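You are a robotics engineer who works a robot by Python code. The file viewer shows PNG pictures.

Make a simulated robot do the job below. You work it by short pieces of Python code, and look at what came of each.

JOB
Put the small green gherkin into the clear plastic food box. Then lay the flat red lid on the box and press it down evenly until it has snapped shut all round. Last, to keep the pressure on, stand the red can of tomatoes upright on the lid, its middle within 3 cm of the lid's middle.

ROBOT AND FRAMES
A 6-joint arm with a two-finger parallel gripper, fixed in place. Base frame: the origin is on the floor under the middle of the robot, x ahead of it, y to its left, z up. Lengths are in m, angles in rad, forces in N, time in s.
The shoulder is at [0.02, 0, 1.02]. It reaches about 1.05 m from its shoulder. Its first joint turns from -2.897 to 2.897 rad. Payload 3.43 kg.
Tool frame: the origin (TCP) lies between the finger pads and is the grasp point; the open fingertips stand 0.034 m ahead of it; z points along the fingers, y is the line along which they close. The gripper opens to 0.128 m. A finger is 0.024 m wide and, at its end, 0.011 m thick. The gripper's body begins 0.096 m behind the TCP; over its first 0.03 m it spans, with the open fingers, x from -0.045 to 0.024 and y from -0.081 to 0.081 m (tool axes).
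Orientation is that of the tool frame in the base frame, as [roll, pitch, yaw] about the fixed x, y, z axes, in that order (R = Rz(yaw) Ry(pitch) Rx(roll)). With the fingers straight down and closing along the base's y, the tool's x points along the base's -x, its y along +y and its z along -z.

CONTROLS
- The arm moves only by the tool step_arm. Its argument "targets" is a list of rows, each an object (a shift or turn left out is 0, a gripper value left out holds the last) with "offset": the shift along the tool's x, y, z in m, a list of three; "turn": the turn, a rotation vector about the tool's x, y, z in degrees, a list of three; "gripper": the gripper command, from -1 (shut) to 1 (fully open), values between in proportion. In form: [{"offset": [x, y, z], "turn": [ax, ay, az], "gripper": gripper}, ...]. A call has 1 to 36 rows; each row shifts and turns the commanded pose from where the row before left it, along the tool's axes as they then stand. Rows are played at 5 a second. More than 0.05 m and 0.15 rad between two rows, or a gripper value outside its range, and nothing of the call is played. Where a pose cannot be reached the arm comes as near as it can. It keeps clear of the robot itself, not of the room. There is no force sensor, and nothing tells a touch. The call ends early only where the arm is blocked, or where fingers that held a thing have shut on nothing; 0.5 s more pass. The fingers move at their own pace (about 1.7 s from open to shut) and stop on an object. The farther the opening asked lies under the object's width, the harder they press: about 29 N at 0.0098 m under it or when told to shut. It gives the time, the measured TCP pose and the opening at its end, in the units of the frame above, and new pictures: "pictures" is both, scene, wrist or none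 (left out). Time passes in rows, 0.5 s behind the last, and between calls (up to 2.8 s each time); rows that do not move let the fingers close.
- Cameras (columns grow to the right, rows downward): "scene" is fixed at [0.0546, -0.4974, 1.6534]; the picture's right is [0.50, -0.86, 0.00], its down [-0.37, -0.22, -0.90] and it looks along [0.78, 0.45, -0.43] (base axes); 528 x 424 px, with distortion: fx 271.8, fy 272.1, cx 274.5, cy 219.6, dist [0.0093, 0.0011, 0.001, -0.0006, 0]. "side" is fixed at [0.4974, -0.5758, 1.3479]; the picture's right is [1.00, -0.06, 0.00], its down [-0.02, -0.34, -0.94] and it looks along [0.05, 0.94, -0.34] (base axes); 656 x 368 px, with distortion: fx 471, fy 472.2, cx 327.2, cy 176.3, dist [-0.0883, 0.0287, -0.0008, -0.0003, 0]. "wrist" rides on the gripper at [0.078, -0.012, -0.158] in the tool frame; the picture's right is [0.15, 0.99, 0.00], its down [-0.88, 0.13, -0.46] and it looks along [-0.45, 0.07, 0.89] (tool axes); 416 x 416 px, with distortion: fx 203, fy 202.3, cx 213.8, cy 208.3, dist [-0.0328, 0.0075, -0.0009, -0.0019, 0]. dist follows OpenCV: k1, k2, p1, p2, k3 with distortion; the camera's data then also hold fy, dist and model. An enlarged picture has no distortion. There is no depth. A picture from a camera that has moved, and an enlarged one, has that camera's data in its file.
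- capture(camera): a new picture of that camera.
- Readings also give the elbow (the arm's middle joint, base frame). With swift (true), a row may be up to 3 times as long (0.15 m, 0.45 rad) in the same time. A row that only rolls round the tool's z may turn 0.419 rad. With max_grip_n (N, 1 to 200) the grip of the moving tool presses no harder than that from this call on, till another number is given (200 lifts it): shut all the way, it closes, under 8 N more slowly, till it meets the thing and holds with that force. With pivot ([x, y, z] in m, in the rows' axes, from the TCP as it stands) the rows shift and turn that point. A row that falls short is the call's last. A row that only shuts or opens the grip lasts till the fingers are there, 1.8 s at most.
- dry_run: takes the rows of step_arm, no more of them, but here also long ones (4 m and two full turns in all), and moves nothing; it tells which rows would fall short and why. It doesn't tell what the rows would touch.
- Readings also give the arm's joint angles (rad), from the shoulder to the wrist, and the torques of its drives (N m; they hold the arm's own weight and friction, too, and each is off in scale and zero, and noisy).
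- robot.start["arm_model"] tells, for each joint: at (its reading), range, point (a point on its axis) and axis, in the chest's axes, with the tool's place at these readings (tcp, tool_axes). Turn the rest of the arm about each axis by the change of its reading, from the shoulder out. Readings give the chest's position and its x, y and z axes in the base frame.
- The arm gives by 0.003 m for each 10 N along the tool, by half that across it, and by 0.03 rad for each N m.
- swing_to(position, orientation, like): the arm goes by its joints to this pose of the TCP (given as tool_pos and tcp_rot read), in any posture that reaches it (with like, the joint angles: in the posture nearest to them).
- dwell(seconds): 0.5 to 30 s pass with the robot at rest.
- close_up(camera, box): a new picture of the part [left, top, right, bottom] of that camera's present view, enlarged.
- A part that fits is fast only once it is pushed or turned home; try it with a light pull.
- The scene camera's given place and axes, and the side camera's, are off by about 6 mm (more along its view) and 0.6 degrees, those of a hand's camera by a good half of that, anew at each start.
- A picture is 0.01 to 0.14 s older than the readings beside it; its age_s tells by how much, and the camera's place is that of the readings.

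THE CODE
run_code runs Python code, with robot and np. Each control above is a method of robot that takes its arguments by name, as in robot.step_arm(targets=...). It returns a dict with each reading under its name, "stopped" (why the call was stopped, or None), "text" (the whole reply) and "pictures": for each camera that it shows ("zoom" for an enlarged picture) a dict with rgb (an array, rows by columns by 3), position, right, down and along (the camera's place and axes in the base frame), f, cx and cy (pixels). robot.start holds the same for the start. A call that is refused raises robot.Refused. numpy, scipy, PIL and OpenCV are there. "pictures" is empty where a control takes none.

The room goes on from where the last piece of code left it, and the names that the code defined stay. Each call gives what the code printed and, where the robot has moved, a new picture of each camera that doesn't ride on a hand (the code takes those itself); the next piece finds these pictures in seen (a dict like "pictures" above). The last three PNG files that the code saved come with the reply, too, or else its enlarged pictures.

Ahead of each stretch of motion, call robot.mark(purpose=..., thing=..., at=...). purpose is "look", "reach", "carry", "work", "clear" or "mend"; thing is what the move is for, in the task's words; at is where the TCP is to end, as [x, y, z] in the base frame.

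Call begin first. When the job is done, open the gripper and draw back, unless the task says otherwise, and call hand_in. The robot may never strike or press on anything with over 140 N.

Request:
begin()

```text
The code runs in /workdir/runs/start0.
time: 0.0
tool_pos: [0.3607, 0.1168, 1.2797]
tcp_rot: [3.141, 0.002, 3.141]
gripper_width: 0.128
joint angles: [-0.33, -0.169, 0.0, 1.557, 0.0, 1.754, 0.33]
joint torques: [0.43, -7.53, -0.37, -9.6, -0.02, 0.0, -0.02]
elbow: [-0.0083, -0.0076, 1.4192]
chest position: [0.0009, 0.0006, 1.019]
chest axes: [[1.0, -0.0002, -0.0002], [0.0002, 1.0, 0.0], [0.0002, 0.0, 1.0]]
at 0 s; pictures: scene, side
```

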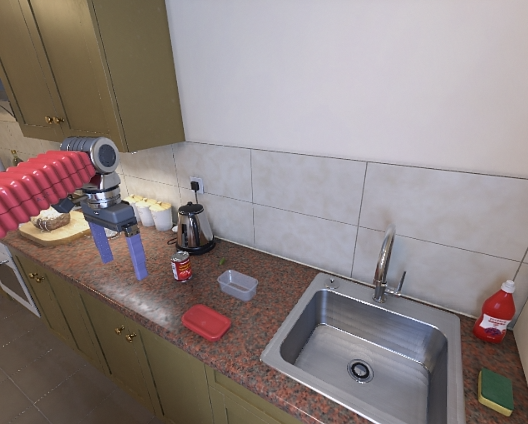

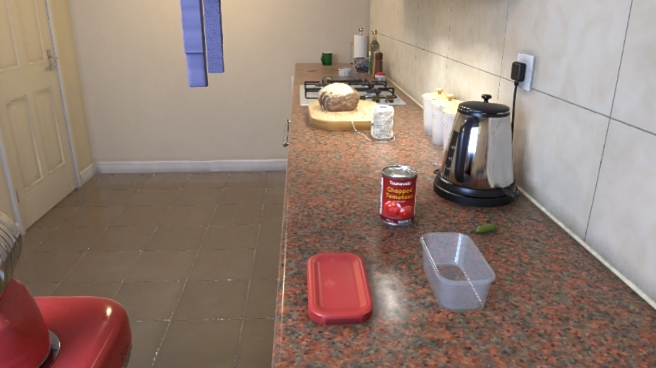

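```python
print(robot.start.keys())
print(robot.start['arm_model'])
print(robot.start['text'])
for k,v in robot.start['pictures'].items():
    print(k,{a:b for a,b in v.items() if a!='rgb'})
from PIL import Image
z1=robot.close_up(camera='side',box=[290,150,530,340])
z2=robot.close_up(camera='scene',box=[160,240,280,350])
w=robot.capture(camera='wrist')
for i,z in enumerate([z1,z2,w]):
    for k,v in z['pictures'].items():
        print(k,v['rgb'].shape,{a:b for a,b in v.items() if a!='rgb'})
        Image.fromarray(v['rgb']).save(f'p{i}.png')
```

```text
dict_keys(['stopped', 'text', 'time', 'tool_pos', 'tcp_rot', 'gripper_width', 'joint angles', 'joint torques', 'elbow', 'chest position', 'chest axes', 'pictures', 'arm_model'])
{'at': [-0.33057, -0.17017, 0.0, 1.55666, -0.00052, 1.75371, 0.33039], 'range': [[-2.86234, 2.86234], [-1.46608, 2.05949], [0.0, 0.0], [0.03491, 2.56563], [-2.86234, 2.86234], [-2.00713, 2.00713], [-3.00197, 3.00197]], 'point': [[0.0199, 0.0, -0.1735], [0.0198, 0.0, 0.0015], [0.0007, -0.0066, 0.1193], [-0.0067, -0.0091, 0.4009], [0.1058, 0.0295, 0.4638], [0.3598, 0.1166, 0.5139], [0.3599, 0.1166, 0.4439]], 'axis': [[0.0002, 0.0, -1.0], [-0.3245, 0.9459, 0.0], [0.0, 0.0, 0.0], [-0.3245, 0.9459, 0.0], [0.9298, 0.319, 0.1834], [-0.3244, 0.9459, -0.0006], [0.0017, -0.0001, -1.0]], 'slides': [False, False, False, False, False, False, False], 'tcp': [0.3602, 0.1166, 0.2629], 'tool_axes': [[-1.0, 0.0, -0.0017], [0.0, 1.0, -0.0001], [0.0017, -0.0001, -1.0]]}
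time: 0.0
tool_pos: [0.3607, 0.1168, 1.2797]
tcp_rot: [3.141, 0.002, 3.141]
gripper_width: 0.128
joint angles: [-0.33, -0.169, 0.0, 1.557, 0.0, 1.754, 0.33]
joint torques: [0.43, -7.53, -0.37, -9.6, -0.02, 0.0, -0.02]
elbow: [-0.0083, -0.0076, 1.4192]
chest position: [0.0009, 0.0006, 1.019]
chest axes: [[1.0, -0.0002, -0.0002], [0.0002, 1.0, 0.0], [0.0002, 0.0, 1.0]]
scene {'position': array([ 0.0546, -0.4974,  1.6534]), 'right': array([ 0.5031, -0.8642,  0.    ]), 'down': array([-0.3695, -0.2151, -0.904 ]), 'along': array([ 0.7813,  0.4548, -0.4275]), 'f': 271.8, 'cx': 274.5, 'cy': 219.6, 'fy': 272.1, 'dist': array([ 0.0093,  0.0011,  0.001 , -0.0006,  0.    ]), 'model': 'radial', 'age_s': 0.081}
wrist {'position': array([0.282 , 0.1058, 1.4388]), 'right': array([-0.1458,  0.9894, -0.0013]), 'down': array([0.8798, 0.1303, 0.457 ]), 'along': array([ 0.4523,  0.0654, -0.8894]), 'f': 203.0, 'cx': 213.8, 'cy': 208.3, 'fy': 202.3, 'dist': array([-0.0328,  0.0075, -0.0009, -0.0019,  0.    ]), 'model': 'radial', 'age_s': 0.027}
side {'position': array([ 0.4974, -0.5758,  1.3479]), 'right': array([ 0.9984, -0.0571,  0.    ]), 'down': array([-0.0195, -0.3418, -0.9396]), 'along': array([ 0.0536,  0.938 , -0.3424]), 'f': 471.0, 'cx': 327.2, 'cy': 176.3, 'fy': 472.2, 'dist': array([-0.0883,  0.0287, -0.0008, -0.0003,  0.    ]), 'model': 'radial', 'age_s': 0.068}
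zoom (373, 656, 3) {'position': array([ 0.4974, -0.5758,  1.3479]), 'right': array([ 0.9984, -0.0571,  0.    ]), 'down': array([-0.0195, -0.3418, -0.9396]), 'along': array([ 0.0536,  0.938 , -0.3424]), 'f': 903.6, 'cx': 164.1, 'cy': 51.0, 'age_s': 0.068}
zoom (425, 528, 3) {'position': array([ 0.0546, -0.4974,  1.6534]), 'right': array([ 0.5031, -0.8642,  0.    ]), 'down': array([-0.3695, -0.2151, -0.904 ]), 'along': array([ 0.7813,  0.4548, -0.4275]), 'f': 1054.6, 'cx': 474.8, 'cy': -78.7, 'age_s': 0.081}
wrist (416, 416, 3) {'position': array([0.282 , 0.1058, 1.4388]), 'right': array([-0.1458,  0.9894, -0.0013]), 'down': array([0.8798, 0.1303, 0.457 ]), 'along': array([ 0.4523,  0.0654, -0.8894]), 'f': 203.0, 'cx': 213.8, 'cy': 208.3, 'fy': 202.3, 'dist': array([-0.0328,  0.0075, -0.0009, -0.0019,  0.    ]), 'model': 'radial', 'age_s': 0.027}
at 0 s; pictures: p0.png, p1.png, p2.png
```

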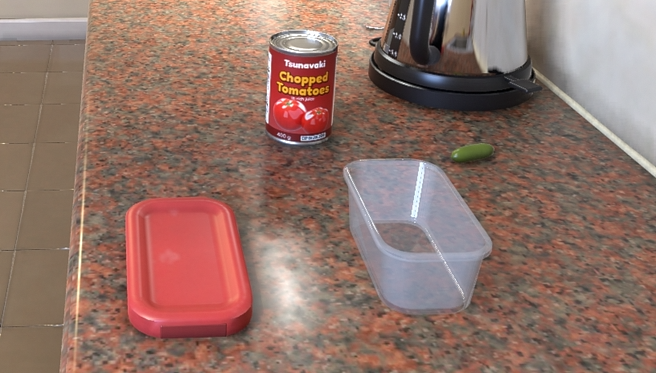

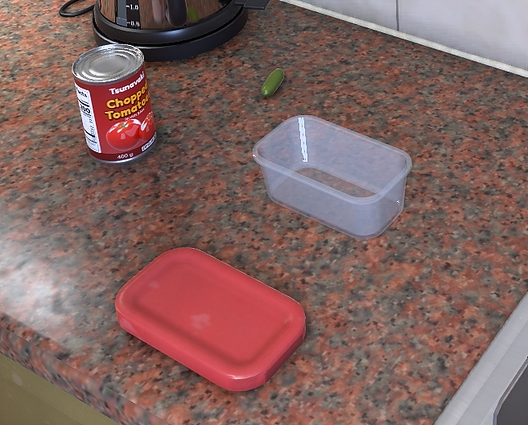

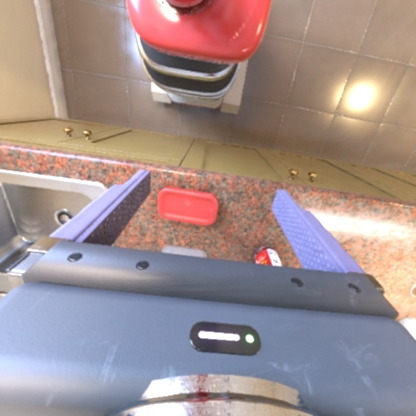

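```python
import cv2
from scipy.spatial.transform import Rotation as Rot
from scipy.optimize import least_squares
def zoom(cam,box,name=None):
    z=robot.close_up(camera=cam,box=box)['pictures']['zoom']
    if name: Image.fromarray(z['rgb']).save(name)
    return z
def ray(p,u,v):
    fy=p.get('fy',p['f'])
    if 'dist' in p and p['dist'] is not None:
        K=np.array([[p['f'],0,p['cx']],[0,fy,p['cy']],[0,0,1.]])
        x,y=cv2.undistortPoints(np.array([[[u,v]]],float),K,np.array(p['dist'],float))[0,0]
    else: x,y=(u-p['cx'])/p['f'],(v-p['cy'])/fy
    d=np.array(p['along'])+x*np.array(p['right'])+y*np.array(p['down'])
    return np.array(p['position'],float),d/np.linalg.norm(d)
def onz(p,u,v,z):
    o,d=ray(p,u,v); return o+d*(z-o[2])/d[2]
def tri(*obs):
    A=np.zeros((3,3));b=np.zeros(3);rs=[]
    for p,u,v in obs:
        o,d=ray(p,u,v);M=np.eye(3)-np.outer(d,d);A+=M;b+=M@o;rs.append((o,M))
    x=np.linalg.solve(A,b)
    return x,[round(float(np.linalg.norm(M@(x-o))),4) for o,M in rs]
def proj(p,X):
    X=np.atleast_2d(X)-np.array(p['position'])
    c=np.stack([X@p['right'],X@p['down'],X@p['along']],1)
    fy=p.get('fy',p['f'])
    K=np.array([[p['f'],0,p['cx']],[0,fy,p['cy']],[0,0,1.]])
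    d=np.array(p['dist'],float) if p.get('dist') is not None else np.zeros(5)
    return cv2.projectPoints(c,np.zeros(3),np.zeros(3),K,d)[0][:,0]
sl=zoom('side',[265,245,415,330],'a.png')
cl=zoom('scene',[163,287,251,357],'b.png')
wl=zoom('wrist',[148,165,228,245],'c.png')
for z in (sl,cl,wl): print(z['rgb'].shape,z['f'],z['cx'],z['cy'])
```

```text
(373, 656, 3) 2027.2 271.8 -295.8
(425, 528, 3) 1634.9 668.3 -400.3
(416, 416, 3) 1048.5 341.7 224.8
at 0 s; pictures: a.png, b.png, c.png
```

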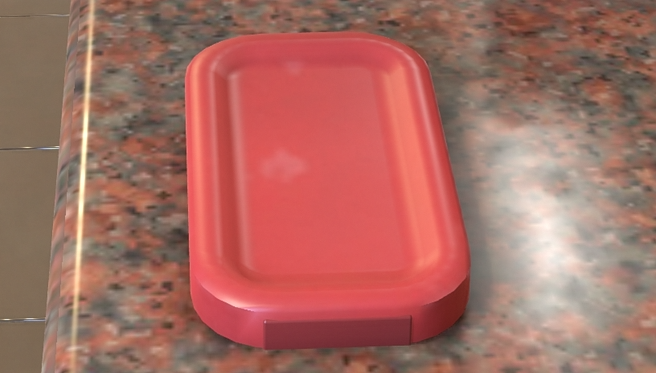

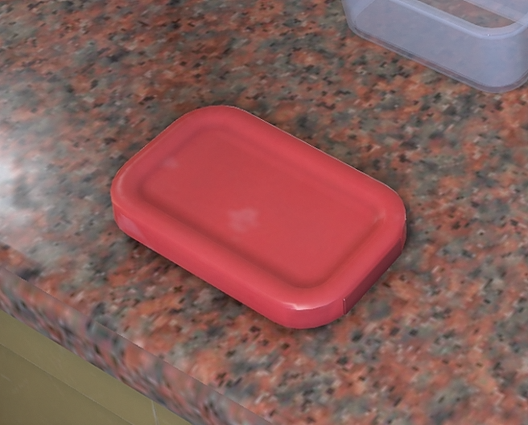

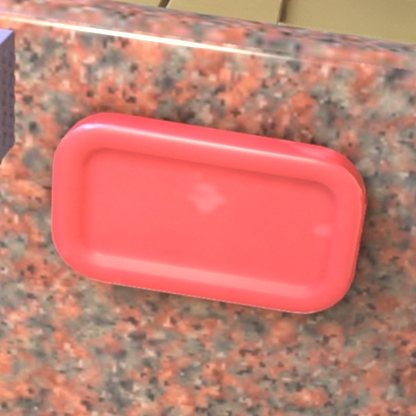

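```python
sb=zoom('side',[372,218,542,316],'a.png')
cb=zoom('scene',[192,246,280,316],'b.png')
sc=zoom('side',[340,160,510,245],'c.png')
for z in (sb,cb,sc): print(z['rgb'].shape,z['f'],z['cx'],z['cy'])
```

```text
(373, 656, 3) 1732.6 -160.2 -153.4
(425, 528, 3) 1633.3 495.0 -155.4
(373, 656, 3) 1787.9 -48.7 85.3
at 0 s; pictures: a.png, b.png, c.png
```

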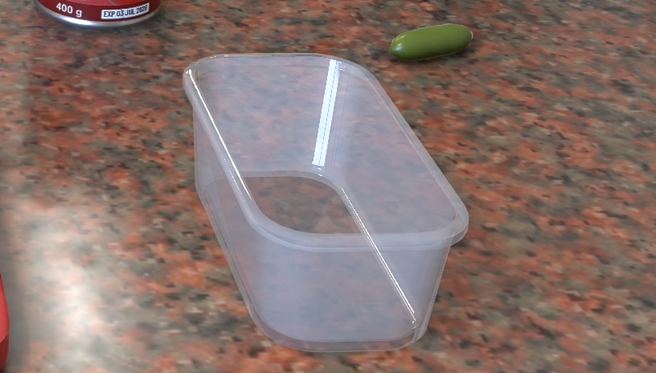

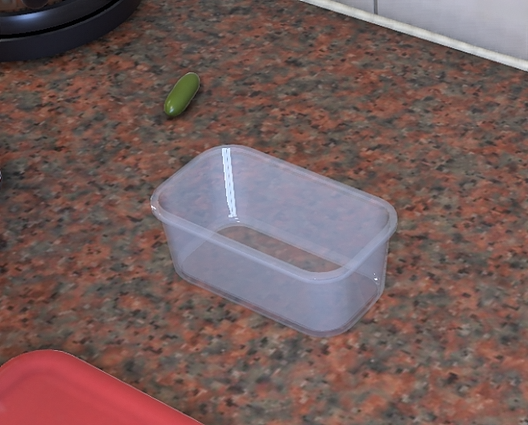

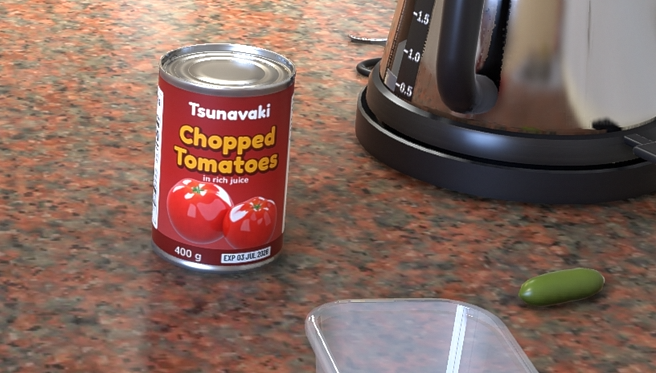

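```python
print('spot',tri((sl,283,166),(cl,243,219),(wl,206,198)), tri((sl,283,166),(cl,243,219)), tri((sl,283,166),(wl,206,198)),tri((cl,243,219),(wl,206,198)))
print('spot2',tri((sl,294,68),(cl,170,163),(wl,321,230)))
print('gherkin',tri((sb,431,42),(cb,182,95)))
print('gherkin ends',tri((sb,392,49),(cb,169,113)),tri((sb,472,35),(cb,195,76)))
cc=zoom('scene',[150,225,238,295],'b.png')
print(cc['f'],cc['cx'],cc['cy'])
print('tab',tri((sl,265,322),(cl,344,298)))
```

```text
spot (array([0.53697736, 0.06822022, 0.92851759]), [0.0026, 0.0022, 0.0008]) (array([0.53701673, 0.06728974, 0.92942986]), [0.0023, 0.0023]) (array([0.53708896, 0.06880797, 0.92989022]), [0.0015, 0.0015]) (array([0.53751307, 0.0682328 , 0.92534127]), [0.0002, 0.0002])
spot2 (array([0.54502893, 0.13260717, 0.9325506 ]), [0.0026, 0.0018, 0.0007])
gherkin (array([0.87241149, 0.2669311 , 0.91770432]), [0.0009, 0.0009])
gherkin ends (array([0.84759289, 0.25915323, 0.91802215]), [0.0009, 0.0009]) (array([0.89966321, 0.27637322, 0.9167645 ]), [0.0007, 0.0007])
1636.5 747.4 -29.9
tab (array([ 0.52600745, -0.01658101,  0.9241852 ]), [0.0021, 0.0021])
at 0 s; pictures: b.png
```

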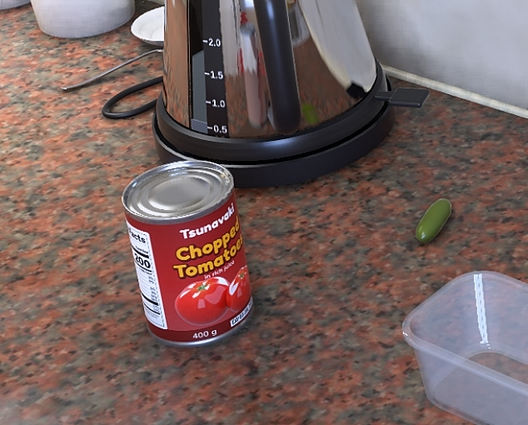

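```python
def rrect(cx,cy,yaw,L,W,r,z,n=12,m=10):
    pts=[]
    cs=[(L/2-r,W/2-r),(-L/2+r,W/2-r),(-L/2+r,-W/2+r),(L/2-r,-W/2+r)]
    for i,(a,b) in enumerate(cs):
        for t in np.linspace(i*np.pi/2,(i+1)*np.pi/2,n): pts.append((a+r*np.cos(t),b+r*np.sin(t)))
    pts=np.array(pts);c,s=np.cos(yaw),np.sin(yaw)
    return np.c_[cx+c*pts[:,0]-s*pts[:,1],cy+s*pts[:,0]+c*pts[:,1],np.full(len(pts),z)]
def pdist(poly,q):
    a=poly;b=np.roll(poly,-1,0);out=[]
    for p in np.array(q,float):
        t=np.clip(((p-a)*(b-a)).sum(1)/(((b-a)**2).sum(1)+1e-12),0,1)
        d=np.linalg.norm(a+t[:,None]*(b-a)-p,axis=1).min()
        out.append(d*(-1 if cv2.pointPolygonTest(poly.astype(np.float32),tuple(p),False)>0 else 1))
    return np.array(out)
def overlay(p,curves,name,s=2,pts=None):
    im=cv2.resize(p['rgb'],None,fx=s,fy=s,interpolation=cv2.INTER_CUBIC)
    cols=[(0,255,0),(255,255,0),(0,255,255),(255,0,255)]
    for i,c in enumerate(curves):
        q=(proj(p,c)+0.5)*s-0.5
        cv2.polylines(im,[np.round(q*16).astype(np.int32)],True,cols[i%4],1,cv2.LINE_AA,4)
    if pts is not None:
        for q in pts: cv2.circle(im,(int((q[0]+.5)*s),int((q[1]+.5)*s)),3,(0,0,255),1)
    if name: Image.fromarray(im).save(name)
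    return im
rim_s=[(184,73),(193,62),(215,55),(260,54),(310,54),(345,60),(372,73),(400,113),(430,157),(460,199),(468,217),(455,231),(425,239),(370,239),(310,239),(275,234),(252,220),(230,175),(205,120)]
rim_c=[(151,200),(160,184),(185,164),(205,150),(225,144),(250,148),(300,167),(350,186),(385,201),(397,217),(388,235),(365,256),(340,276),(320,279),(295,272),(250,254),(200,232),(165,215)]
def f(x): 
    R=rrect(*x); return np.r_[pdist(proj(sb,R),rim_s),pdist(proj(cb,R),rim_c)]
r=least_squares(f,[0.74,0.09,np.pi/2,0.155,0.095,0.025,0.97],x_scale=0.01);box0=r.x;print(box0,np.degrees(box0[2]),r.fun.std())
overlay(sb,[rrect(*box0)],'a.png');overlay(cb,[rrect(*box0)],'b.png')
print('can top',tri((sc,227,66),(cc,178,189)))
for q in [(160,66),(295,70)]: print(onz(sc,*q,1.018))
print(onz(sc,216,272,0.908),onz(cc,200,346,0.908))
```

```text
[0.7394338  0.07154573 1.54585823 0.15995629 0.08892244 0.02458417
 0.97311968] 88.57115244633387 1.80565886402614
can top (array([0.70190863, 0.34642363, 1.01807106]), [0.0016, 0.0016])
[0.66654428 0.35259084 1.018     ]
[0.73981915 0.34174553 1.018     ]
[0.6964984  0.31680223 0.908     ] [0.67442157 0.31761194 0.908     ]
at 0 s; pictures: a.png, b.png
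```

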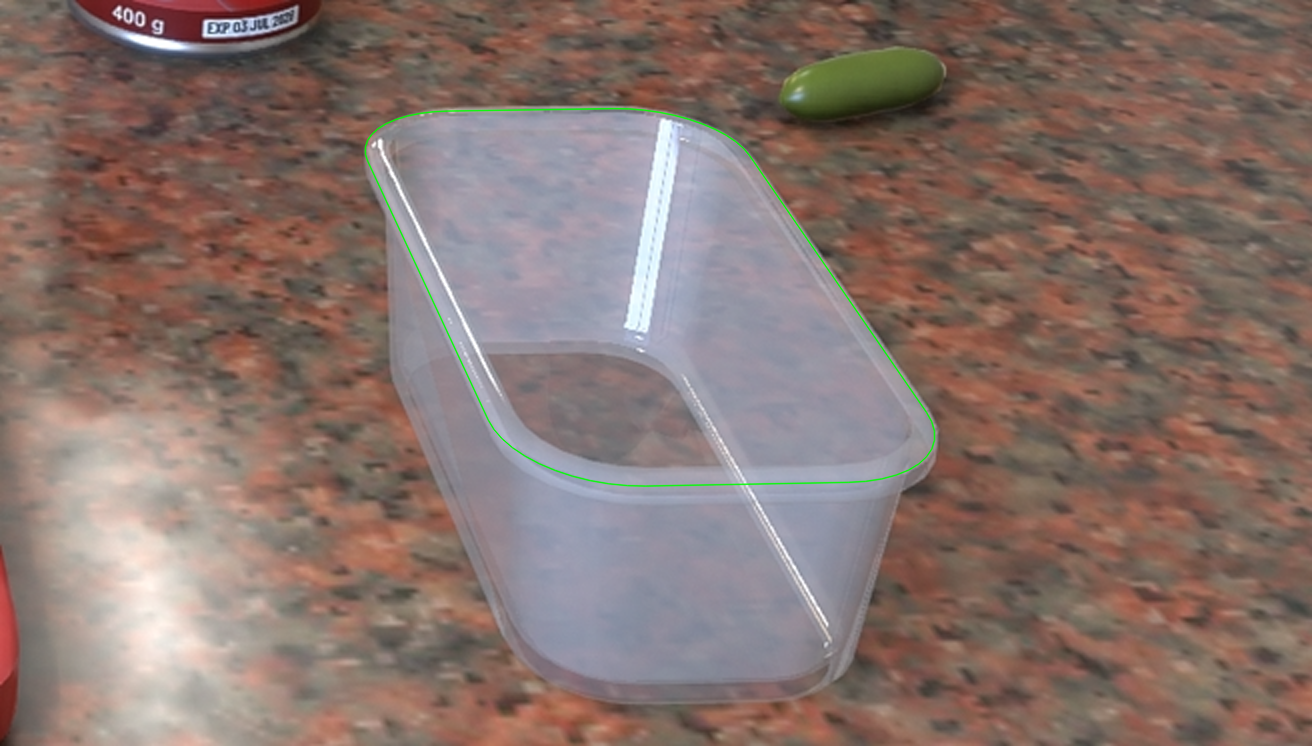

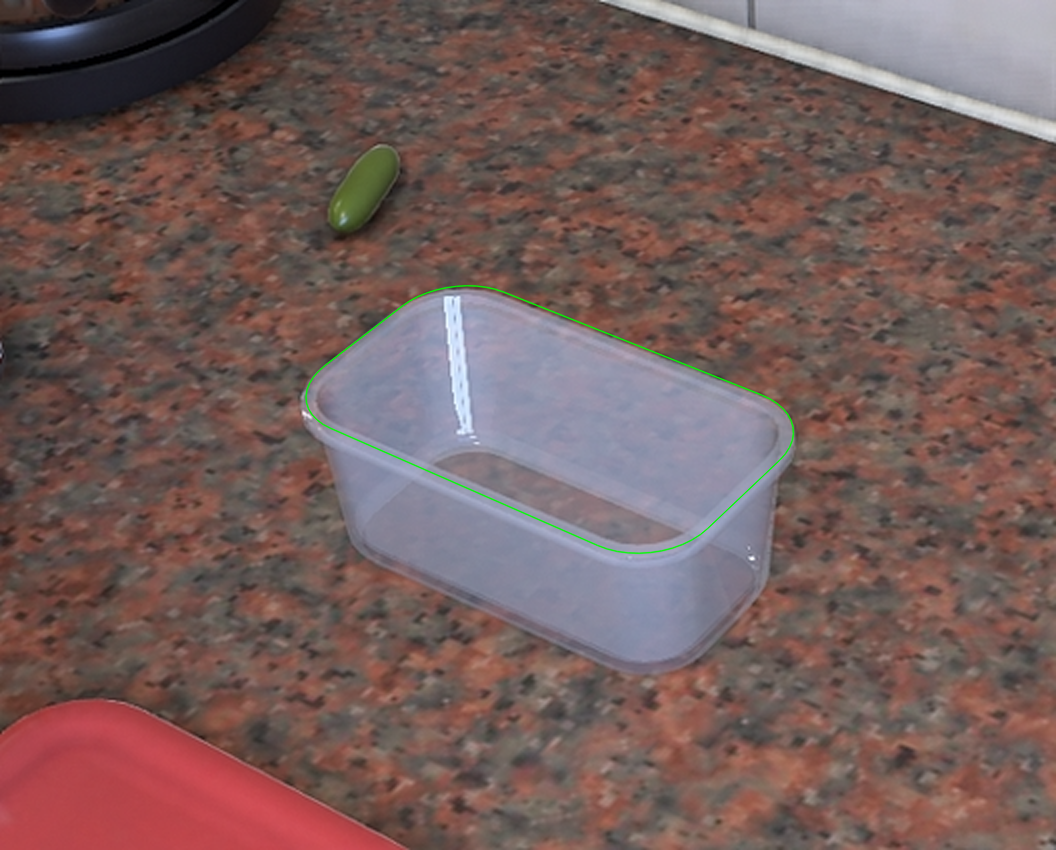

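```python
g1=zoom('scene',[20,150,190,290],'a.png')
g2=zoom('side',[120,0,290,96],'b.png')
S=robot.start['pictures']
print('kettle',onz(S['side'],434,186,0.915),onz(S['side'],518,192,0.915),onz(S['side'],480,207,0.908))
print('wall',onz(S['side'],600,262,0.908),onz(S['side'],540,208,0.908))
AM=robot.start['arm_model'];CH=np.array([0,0,1.019])
def fk(q,allp=False):
    R=np.eye(3);t=np.zeros(3);P=[];Ax=[]
    for i in range(7):
        a=np.array(AM['axis'][i]);p=np.array(AM['point'][i])
        P.append(R@p+t+CH)
        if np.linalg.norm(a)<.5: Ax.append(np.zeros(3));continue
        a=a/np.linalg.norm(a);Ax.append(R@a)
        Ri=Rot.from_rotvec(a*(q[i]-AM['at'][i])).as_matrix()
        t=R@(p-Ri@p)+t;R=R@Ri
    p=R@np.array(AM['tcp'])+t+CH;Rt=R@np.array(AM['tool_axes']).T
    return (p,Rt,np.array(P),np.array(Ax)) if allp else (p,Rt)
def ik(p,R,q0=None):
    q0=np.array(AM['at'] if q0 is None else q0)
    def f(q):
        a,b=fk(q);return np.r_[a-p,0.3*Rot.from_matrix(b@R.T).as_rotvec(),q[2]]
    r=least_squares(f,q0);return r.x,np.linalg.norm(r.fun)
RD=np.diag([-1.,1,-1])
def ori(yaw,tilt=0): return Rot.from_euler('z',yaw,degrees=True).as_matrix()@Rot.from_euler('y',-tilt,degrees=True).as_matrix()@RD
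np.set_printoptions(precision=4,suppress=True)
for tl in (22,25,28,30,33,36):
    R=ori(18,tl);p=np.array([0.873,0.267,0.918])-R[:,2]*0.032
    print(tl,p,ik(p,R),ik(p-R[:,2]*0.1,R)[0][3])
for z in (1.0,1.05,1.08,1.1):
    print(z,ik(np.array([0.739,0.0715,z]),ori(88.6)))
```

```text
kettle [0.83320039 0.52241077 0.915     ] [1.03343516 0.46870783 0.915     ] [0.91039362 0.40028073 0.908     ]
wall [1.04594214 0.13641293 0.908     ] [1.05077938 0.38474404 0.908     ]
22 [0.8616 0.2633 0.9477] (array([-0.3019,  1.2706, -0.    ,  0.1994,  0.0049,  1.2877, -0.0128]), np.float64(7.430482937843404e-05)) 0.5462856344569045
25 [0.8601 0.2628 0.947 ] (array([-0.3017,  1.0841,  0.    ,  0.5785,  0.0063,  1.0428, -0.0145]), np.float64(2.5623118616013626e-09)) 0.7659861133437782
28 [0.8587 0.2624 0.9463] (array([-0.3015,  1.0104, -0.    ,  0.7353,  0.0077,  0.9074, -0.016 ]), np.float64(5.135656213101455e-12)) 0.9219640616577728
30 [0.8578 0.2621 0.9457] (array([-0.3013,  0.9732,  0.    ,  0.8174,  0.0089,  0.8276, -0.0171]), np.float64(2.799981755995488e-13)) 1.0093631540718877
33 [0.8564 0.2616 0.9448] (array([-0.3011,  0.9276,  0.    ,  0.9221,  0.011 ,  0.7162, -0.0192]), np.float64(7.217718995229575e-14)) 1.1247300363918642
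36 [0.8551 0.2612 0.9439] (array([-0.3009,  0.8908, -0.    ,  1.0118,  0.0138,  0.611 , -0.022 ]), np.float64(3.45245565116128e-13)) 1.226454731341235
1.0 (array([-0.0992,  0.8231,  0.    ,  0.8745,  0.0001,  1.4442, -1.4472]), np.float64(1.6378478589186398e-13))
1.05 (array([-0.0992,  0.8315,  0.    ,  0.7354,  0.0001,  1.5749, -1.4472]), np.float64(3.99844115773388e-12))
1.08 (array([-0.0992,  0.8561,  0.    ,  0.6156,  0.0001,  1.6701, -1.4472]), np.float64(2.0863783703358392e-10))
1.1 (array([-0.0992,  0.8896, -0.    ,  0.5029,  0.0001,  1.7494, -1.4472]), np.float64(1.426712608899899e-08))
at 0 s; pictures: a.png, b.png
```

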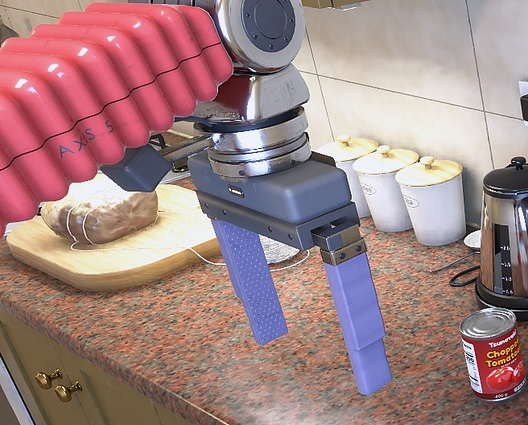

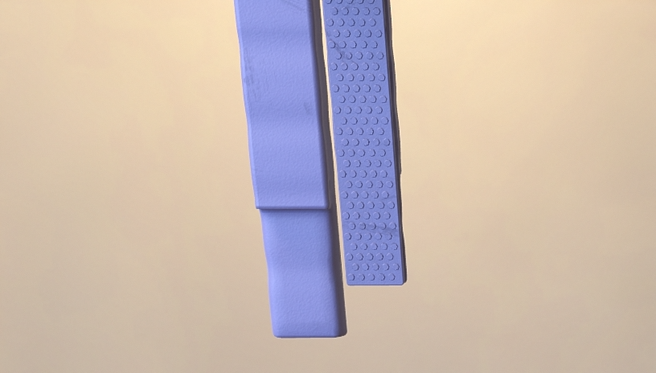

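```python
def Rof(r): return Rot.from_euler('xyz',r['tcp_rot']).as_matrix()
def tips(r,w=None):
    w=r['gripper_width'] if w is None else w
    R=Rof(r);p=np.array(r['tool_pos']);out=[]
    for s in (1,-1):
        c=np.array([[-.012,s*w/2,.034],[.012,s*w/2,.034],[.012,s*(w/2+.011),.034],[-.012,s*(w/2+.011),.034]])
        out.append(c@R.T+p)
    return out
overlay(g1,tips(robot.start),'a.png');overlay(g2,tips(robot.start),'b.png')
print('handle',tri((sc,468,108),(cc,285,130)))
from scipy.spatial.transform import Slerp
from scipy.interpolate import CubicSpline
CMD={'p':np.array(robot.start['tool_pos']),'R':Rof(robot.start)}
def gcmd(w): return float(np.clip(w/0.064-1,-1,1))
def rows_from(poses,grips=None,start=None):
    p,R=(CMD['p'],CMD['R']) if start is None else start
    rows=[]
    for i,(p2,R2) in enumerate(poses):
        row={'offset':[float(a) for a in R.T@(p2-p)],'turn':[float(a) for a in Rot.from_matrix(R.T@R2).as_rotvec(degrees=True)]}
        if grips is not None and grips[i] is not None: row['gripper']=float(grips[i])
        rows.append(row);p,R=p2,R2
    return rows
def bez(P,t):
    P=[np.array(a,float) for a in P]
    while len(P)>1: P=[a*(1-t)+b*t for a,b in zip(P[:-1],P[1:])]
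    return P[0]
def ease(u): return 0.3*u+0.7*(0.5-0.5*np.cos(np.pi*u))
def path(ctrl,R1,n,rspan=(0,1)):
    P=[CMD['p']]+list(ctrl);ts=np.linspace(0,1,300);C=np.array([bez(P,t) for t in ts])
    s=np.r_[0,np.cumsum(np.linalg.norm(np.diff(C,axis=0),axis=1)+1e-12)];s/=s[-1]
    sp=Slerp([0,1],Rot.from_matrix([CMD['R'],R1]));out=[]
    for i in range(1,n+1):
        e=ease(i/n);t=np.interp(e,s,ts)
        k=np.clip((e-rspan[0])/(rspan[1]-rspan[0]),0,1)
        out.append((bez(P,t),sp(k).as_matrix()))
    return out
LOG=[]
def play(poses,grips=None,**kw):
    r=robot.step_arm(targets=rows_from(poses,grips),**kw)
    CMD['p'],CMD['R']=poses[-1];LOG.append(r)
    print(r['text']);print('stopped',r['stopped'],'err',np.array(r['tool_pos'])-CMD['p'],Rot.from_matrix(Rof(r)@CMD['R'].T).as_rotvec(degrees=True))
    return r
Rg=ori(18,28);pg=np.array([0.873,0.267,0.917])+0.005*np.array([.95,.31,0])-Rg[:,2]*0.034
pre=pg+np.array([-0.02,-0.008,0.07])
ps=path([[0.58,0.17,1.28],pre+[-0.06,-0.03,0.16],pre],Rg,18,(0,0.85))
gs=[gcmd(0.128+(0.055-0.128)*min(1,(i+1)/12)) for i in range(18)]
print(robot.dry_run(targets=rows_from(ps,gs))['text'])
print(max(np.linalg.norm(r['offset']) for r in rows_from(ps)))
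```

```text
handle (array([0.8638, 0.4109, 0.9645]), [0.0026, 0.0026])
every row is in reach
0.04629242505257201
at 0 s; pictures: scene, side, a.png, b.png
```

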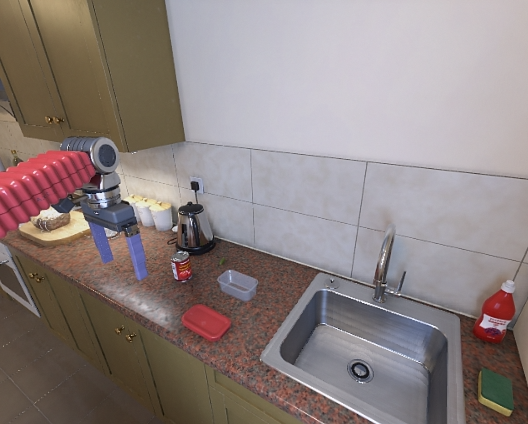

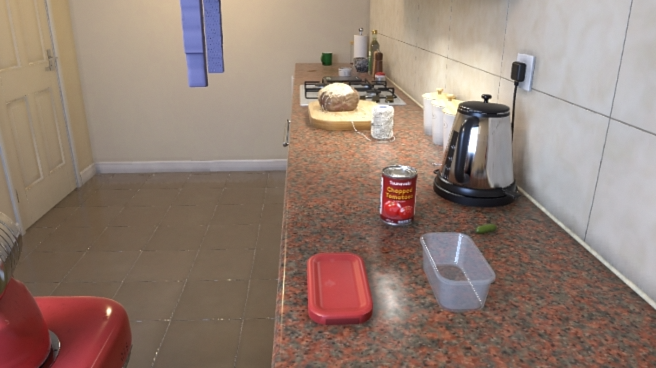

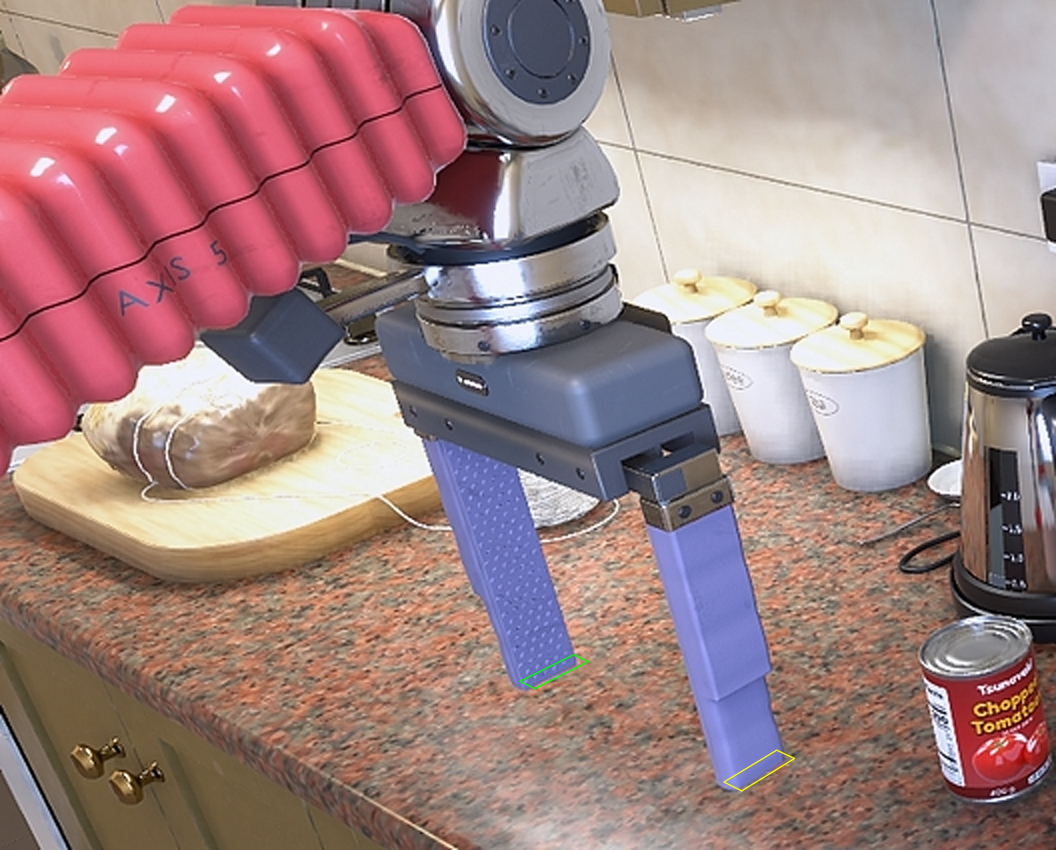

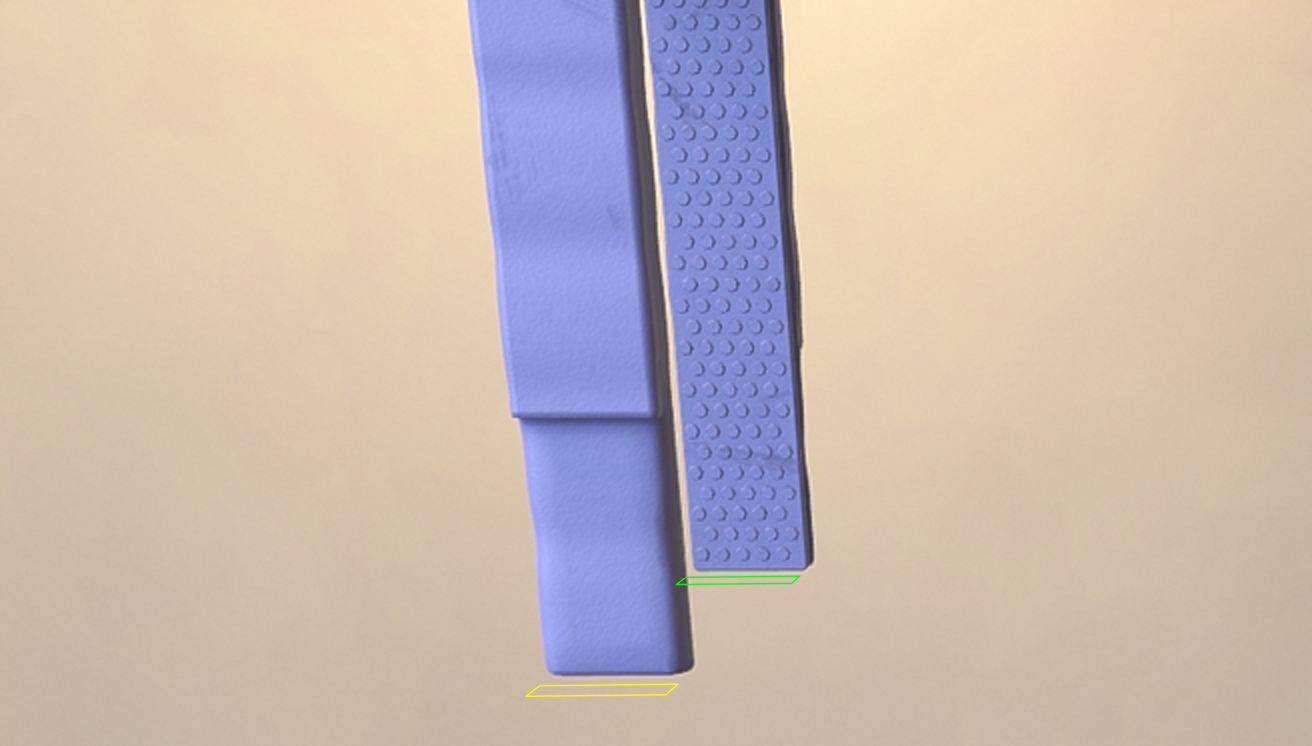

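```python
W0=[zoom('wrist',b) for b in ([110,150,220,260],[190,160,300,270],[310,180,416,286],[20,120,130,230])]
W0f=zoom('wrist',[120,110,310,300])
SS=[zoom('side',b) for b in ([280,230,480,343],[430,230,630,343],[380,170,580,283],[280,150,480,263])]
CS=[zoom('scene',b) for b in ([140,270,240,350],[210,280,310,360],[200,235,300,315],[110,240,210,320])]
robot.mark(purpose='reach',thing='small green gherkin',at=pg.tolist())
r1=play(ps,gs,pictures='wrist',max_grip_n=12)
w1=r1['pictures']['wrist']
s1=zoom('side',[420,160,560,240]);c1=zoom('scene',[175,215,263,285])
overlay(w1,tips(r1),'a.png');overlay(s1,tips(r1),'b.png');overlay(c1,tips(r1),'c.png')
```

```text
time: 4.8
tool_pos: [0.8416, 0.2571, 1.0185]
tcp_rot: [-3.138, 0.484, -2.827]
gripper_width: 0.0561
joint angles: [-0.302, 0.911, 0.0, 0.737, 0.003, 1.009, -0.012]
joint torques: [0.25, -29.34, -0.21, -10.49, -0.1, -0.47, 0.0]
elbow: [0.3436, 0.0994, 1.2309]
joints allow a turn about the tool's z of: [2.967, -2.967]
chest position: [0.0012, 0.0006, 1.019]
chest axes: [[1.0, -0.0002, -0.0005], [0.0002, 1.0, 0.0], [0.0005, 0.0, 1.0]]
stopped None err [-0.001   0.0015  0.0015] [-0.2562  0.1994 -0.0714]
at 5 s; pictures: scene, side, a.png, b.png, c.png
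```

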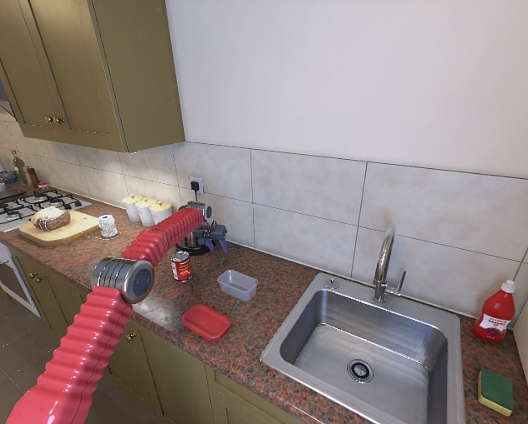

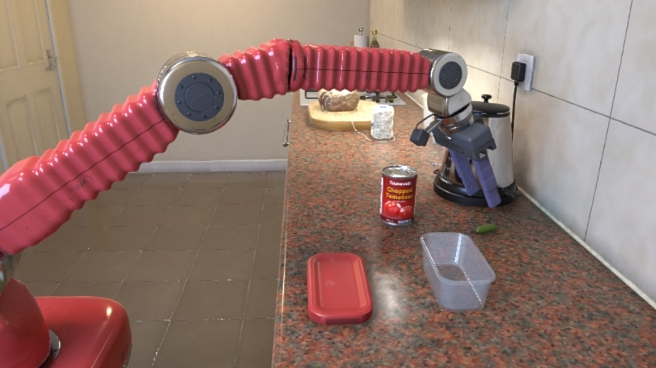

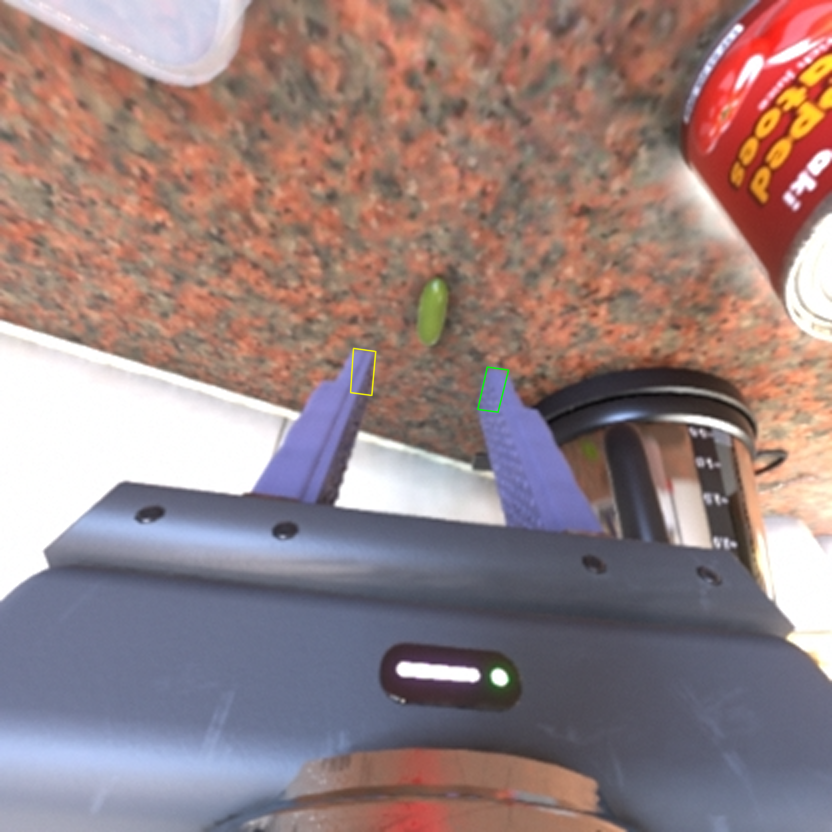

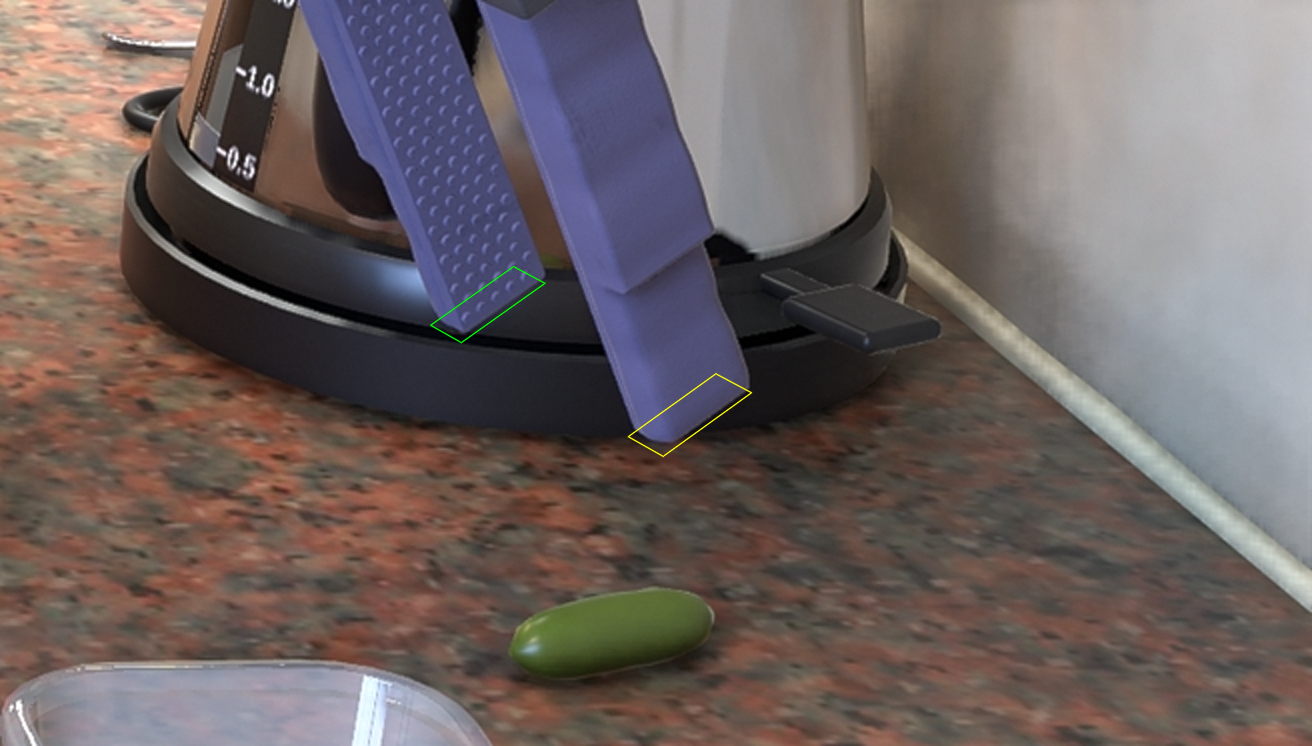

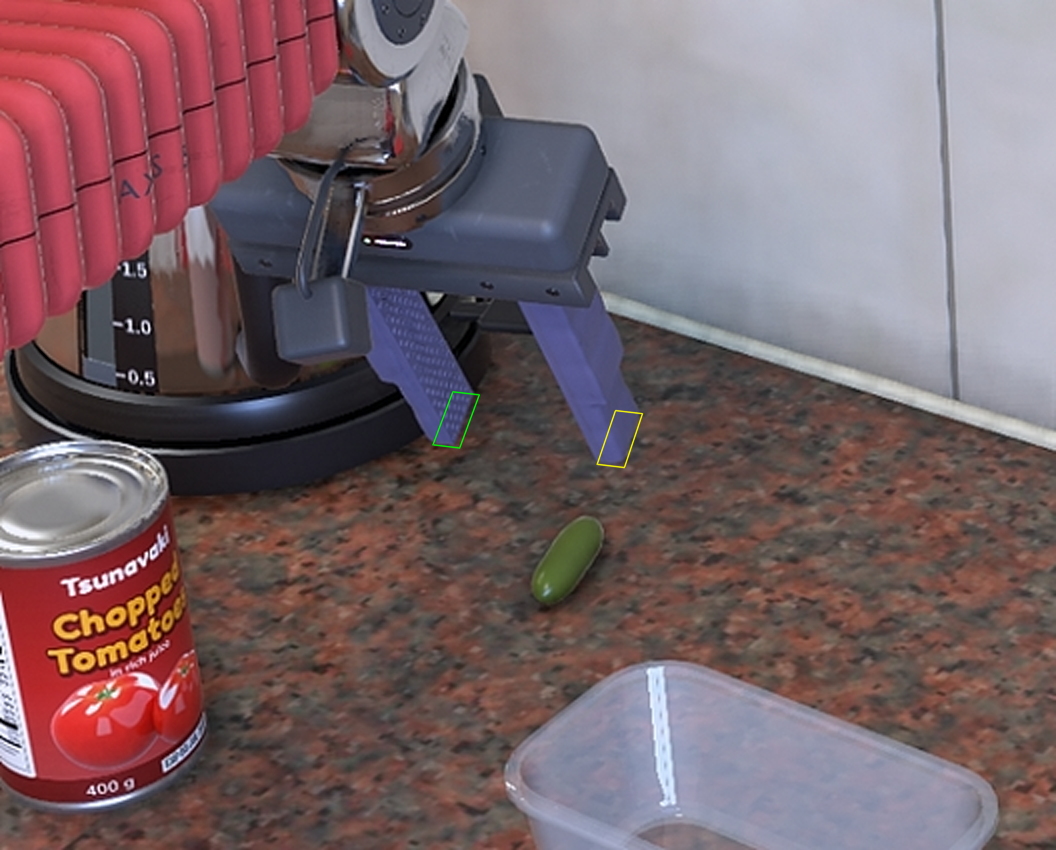

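```python
wg=zoom('wrist',[166,120,266,220],'c.png')
W1=[zoom('wrist',b) for b in ([20,10,180,170],[140,10,320,190])]
def rect(p,x0,x1,y0,y1,z,res=0.0007):
    xs=np.arange(x0,x1,res);ys=np.arange(y0,y1,res)
    X,Y=np.meshgrid(xs,ys);q=proj(p,np.c_[X.ravel(),Y.ravel(),np.full(X.size,z)]).reshape(*X.shape,2).astype(np.float32)
    im=cv2.remap(p['rgb'],q[...,0],q[...,1],cv2.INTER_LINEAR)
    h,w=p['rgb'].shape[:2]
    ok=(q[...,0]>1)&(q[...,0]<w-2)&(q[...,1]>1)&(q[...,1]<h-2)
    return im,ok
def proj(p,X):
    X=np.atleast_2d(X)-np.array(p['position'])
    z=X@p['along'];x=X@p['right']/z;y=X@p['down']/z
    if p.get('dist') is not None:
        k1,k2,p1,p2,k3=p['dist'];r2=x*x+y*y;k=1+k1*r2+k2*r2*r2
        x,y=x*k+2*p1*x*y+p2*(r2+2*x*x),y*k+p1*(r2+2*y*y)+2*p2*x*y
    return np.c_[p['f']*x+p['cx'],p.get('fy',p['f'])*y+p['cy']]
EXT=(0.47,1.03,-0.15,0.55);RES=0.001;Z0=0.908
def feat(p):
    im,ok=rect(p,*EXT,Z0,RES);a=im.astype(np.float32)
    g=np.log(a[...,0]+10)
    c=np.log(a[...,0]+10)-np.log(a[...,1]+10)
    F=np.dstack([cv2.GaussianBlur(k,(0,0),1.2)-cv2.GaussianBlur(k,(0,0),7) for k in (g,1.5*c)])
    return F,ok
def match(pa,pb,h=16,s=12,step=22,th=0.78):
    for p in (pa,pb):
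        if 'F' not in p: p['F']=feat(p)
    (A,oa),(B,ob)=pa['F'],pb['F'];out=[]
    for i in range(h+s,A.shape[0]-h-s,step):
        for j in range(h+s,A.shape[1]-h-s,step):
            if not(oa[i-h:i+h+1,j-h:j+h+1].all() and ob[i-h-s:i+h+s+1,j-h-s:j+h+s+1].all()):continue
            m=cv2.matchTemplate(B[i-h-s:i+h+s+1,j-h-s:j+h+s+1],A[i-h:i+h+1,j-h:j+h+1],cv2.TM_CCOEFF_NORMED)
            a,b=np.unravel_index(m.argmax(),m.shape)
            if m[a,b]<th or a in(0,2*s) or b in (0,2*s):continue
            da=0.5*(m[a-1,b]-m[a+1,b])/(m[a-1,b]-2*m[a,b]+m[a+1,b]);db=0.5*(m[a,b-1]-m[a,b+1])/(m[a,b-1]-2*m[a,b]+m[a,b+1])
            Xa=np.array([EXT[0]+j*RES,EXT[2]+i*RES,Z0]);Xb=Xa+np.array([(b+db-s)*RES,(a+da-s)*RES,0])
            out.append(np.r_[proj(pa,Xa)[0],proj(pb,Xb)[0]])
    return np.array(out).reshape(-1,4)
views=[]
for p in SS+[g2,s1,sl,sb,sc]:p['cam']='side'
for p in CS+[g1,c1,cl,cb,cc]:p['cam']='scene'
for p in W0+W1+[wg,wl,W0f]:p['cam']='wrist'
groups=[SS,CS,W0[:3],W1];M=[]
for i in range(4):
    for j in range(i+1,4):
        n=0
        for a in groups[i]:
            for b in groups[j]:
                m=match(a,b)
                if len(m):M.append((a,b,m));n+=len(m)
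        print(i,j,n)
overlay(wg,tips(r1),'c.png');overlay(W0f,tips(robot.start),'b.png')
```

```text
0 1 624
0 2 194
0 3 88
1 2 293
1 3 53
2 3 0
at 5 s; pictures: c.png, b.png
```

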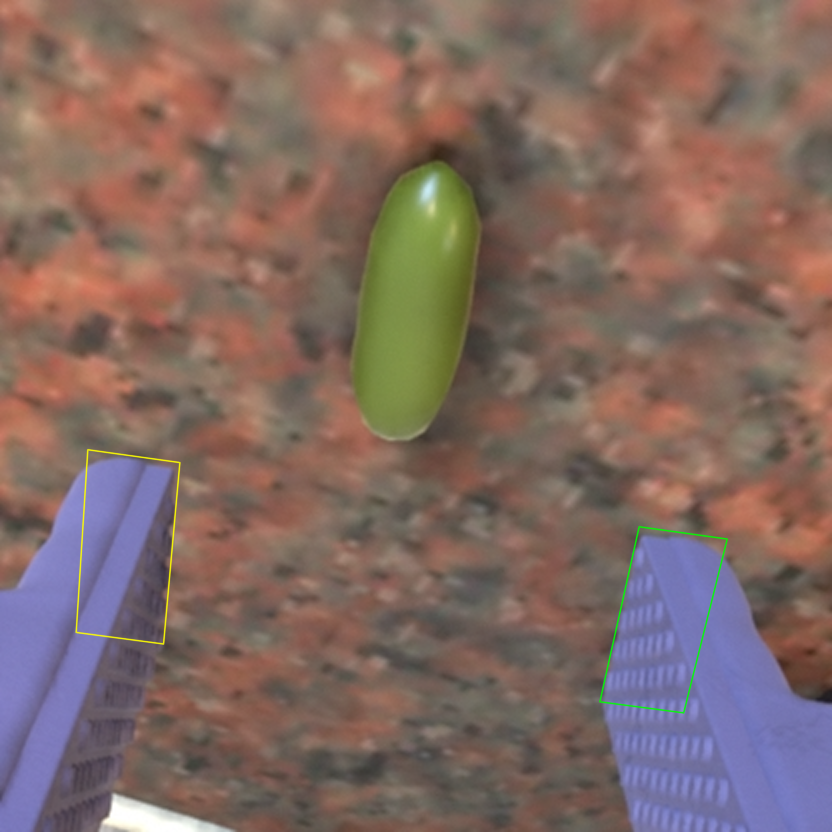

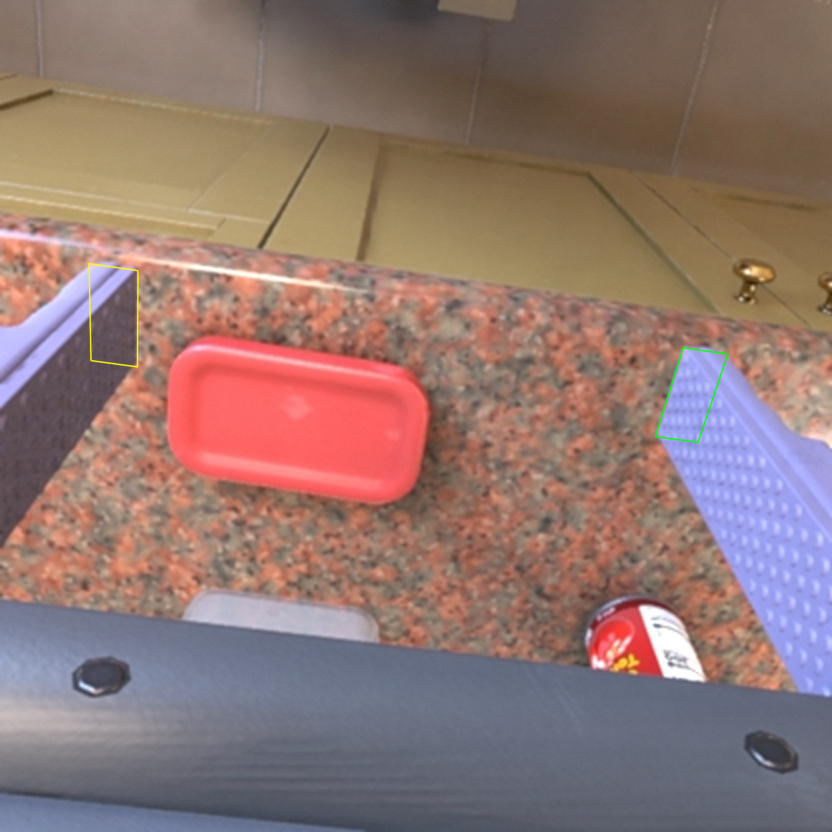

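```python
IDX={'side':0,'scene':6,'wrist':12}
def cor(p,x=None):
    x=CAL if x is None else x
    k=IDX[p['cam']];B=np.array([p['right'],p['down'],p['along']]).T
    B2=B@Rot.from_rotvec(x[k+3:k+6]).as_matrix()
    q={a:b for a,b in p.items() if a!='F'};q['position']=np.array(p['position'])+B@x[k:k+3];q['right'],q['down'],q['along']=B2.T
    return q
def onzs(p,uv,z):
    uv=np.array(uv,float)
    d=np.array(p['along'])+((uv[:,0]-p['cx'])/p['f'])[:,None]*p['right']+((uv[:,1]-p['cy'])/p['f'])[:,None]*p['down']
    return p['position']+d*((z-p['position'][2])/d[:,2])[:,None]
def tp(r,sx,sy): return np.array(r['tool_pos'])+Rof(r)@np.array([sx*0.0115,sy*(r['gripper_width']/2+0.0005),0.0335])
h2=lambda u,v:((u+.5)/2-.5,(v+.5)/2-.5)
r0=robot.start
KP=[(g2,tp(r0,1,1),h2(695,570)),(g2,tp(r0,-1,1),h2(806,569)),
    (s1,tp(r1,1,1),h2(464,334)),(s1,tp(r1,-1,1),h2(545,277)),
    (g1,tp(r0,1,1),h2(524,689)),(g1,tp(r0,-1,1),h2(576,663)),
    (c1,tp(r1,1,1),h2(453,445)),(c1,tp(r1,-1,1),h2(473,394)),
    (wg,tp(r1,1,1),h2(641,535)),(wg,tp(r1,1,-1),h2(173,466)),
    (W0f,tp(r0,1,1),h2(684,348)),(W0f,tp(r0,1,-1),h2(136,268))]
def res(x):
    out=[]
    for a,b,m in M:
        out.append(((onzs(cor(a,x),m[:,:2],x[18])-onzs(cor(b,x),m[:,2:],x[18]))[:,:2]).ravel()/(0.002 if 'wrist' in (a['cam'],b['cam']) else 0.001))
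    for p,X,uv in KP:
        q=cor(p,x);out.append((proj(q,X)[0]-uv)/p['f']*np.linalg.norm(X-q['position'])/0.0007)
    sig=np.r_[[.005]*3,[.01]*3,[.005]*3,[.01]*3,[.003]*3,[.005]*3]
    out.append(x[:18]/sig)
    return np.concatenate(out)
def solve():
    global CAL
    r=least_squares(res,np.r_[np.zeros(18),0.908],loss='soft_l1',x_scale=0.01);CAL=r.x;print(CAL,np.median(abs(r.fun)),r.fun[-18-2*len(KP):-18]*0.7)
solve()
print('gherkin',tri((cor(s1),*h2(612,633)),(cor(c1),*h2(568,561)),(cor(wg),*h2(416,308))))
e=onzs(cor(wg),[h2(436,165),h2(399,436),h2(360,298),h2(471,313)],CAL[18]+.009);print(e,np.linalg.norm(e[2]-e[3]),np.degrees(np.arctan2(*(e[1]-e[0])[1::-1])))
print('can top',tri((cor(sc),227,66),(cor(cc),178,189)))
```

```text
[-0.0007  0.0028 -0.0043  0.0003 -0.0009 -0.0045  0.0006  0.0013  0.0059
 -0.001   0.0004  0.0059  0.0002  0.0003 -0.0019 -0.001  -0.0005 -0.0029
  0.9099] 0.06042838477347823 [-0.2139 -0.0178 -0.4624  0.0751 -0.5807 -0.3674 -0.7974 -0.1713  0.7934
  0.4179  0.6446  0.282   0.4221 -0.0018 -0.1001 -0.0946 -0.1568 -0.5279
  0.4078 -0.1503 -0.5449  0.4522  0.3128  0.7673]
gherkin (array([0.8734, 0.2672, 0.9165]), [0.0004, 0.0005, 0.0002])
[[0.8464 0.2577 0.9189]
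 [0.8977 0.2762 0.9189]
 [0.8738 0.2581 0.9189]
 [0.868  0.2746 0.9189]] 0.017524669454392093 19.826606792889066
can top (array([0.7009, 0.3426, 1.0189]), [0.0001, 0.0001])
at 5 s; pictures: none, as the robot has not moved
```

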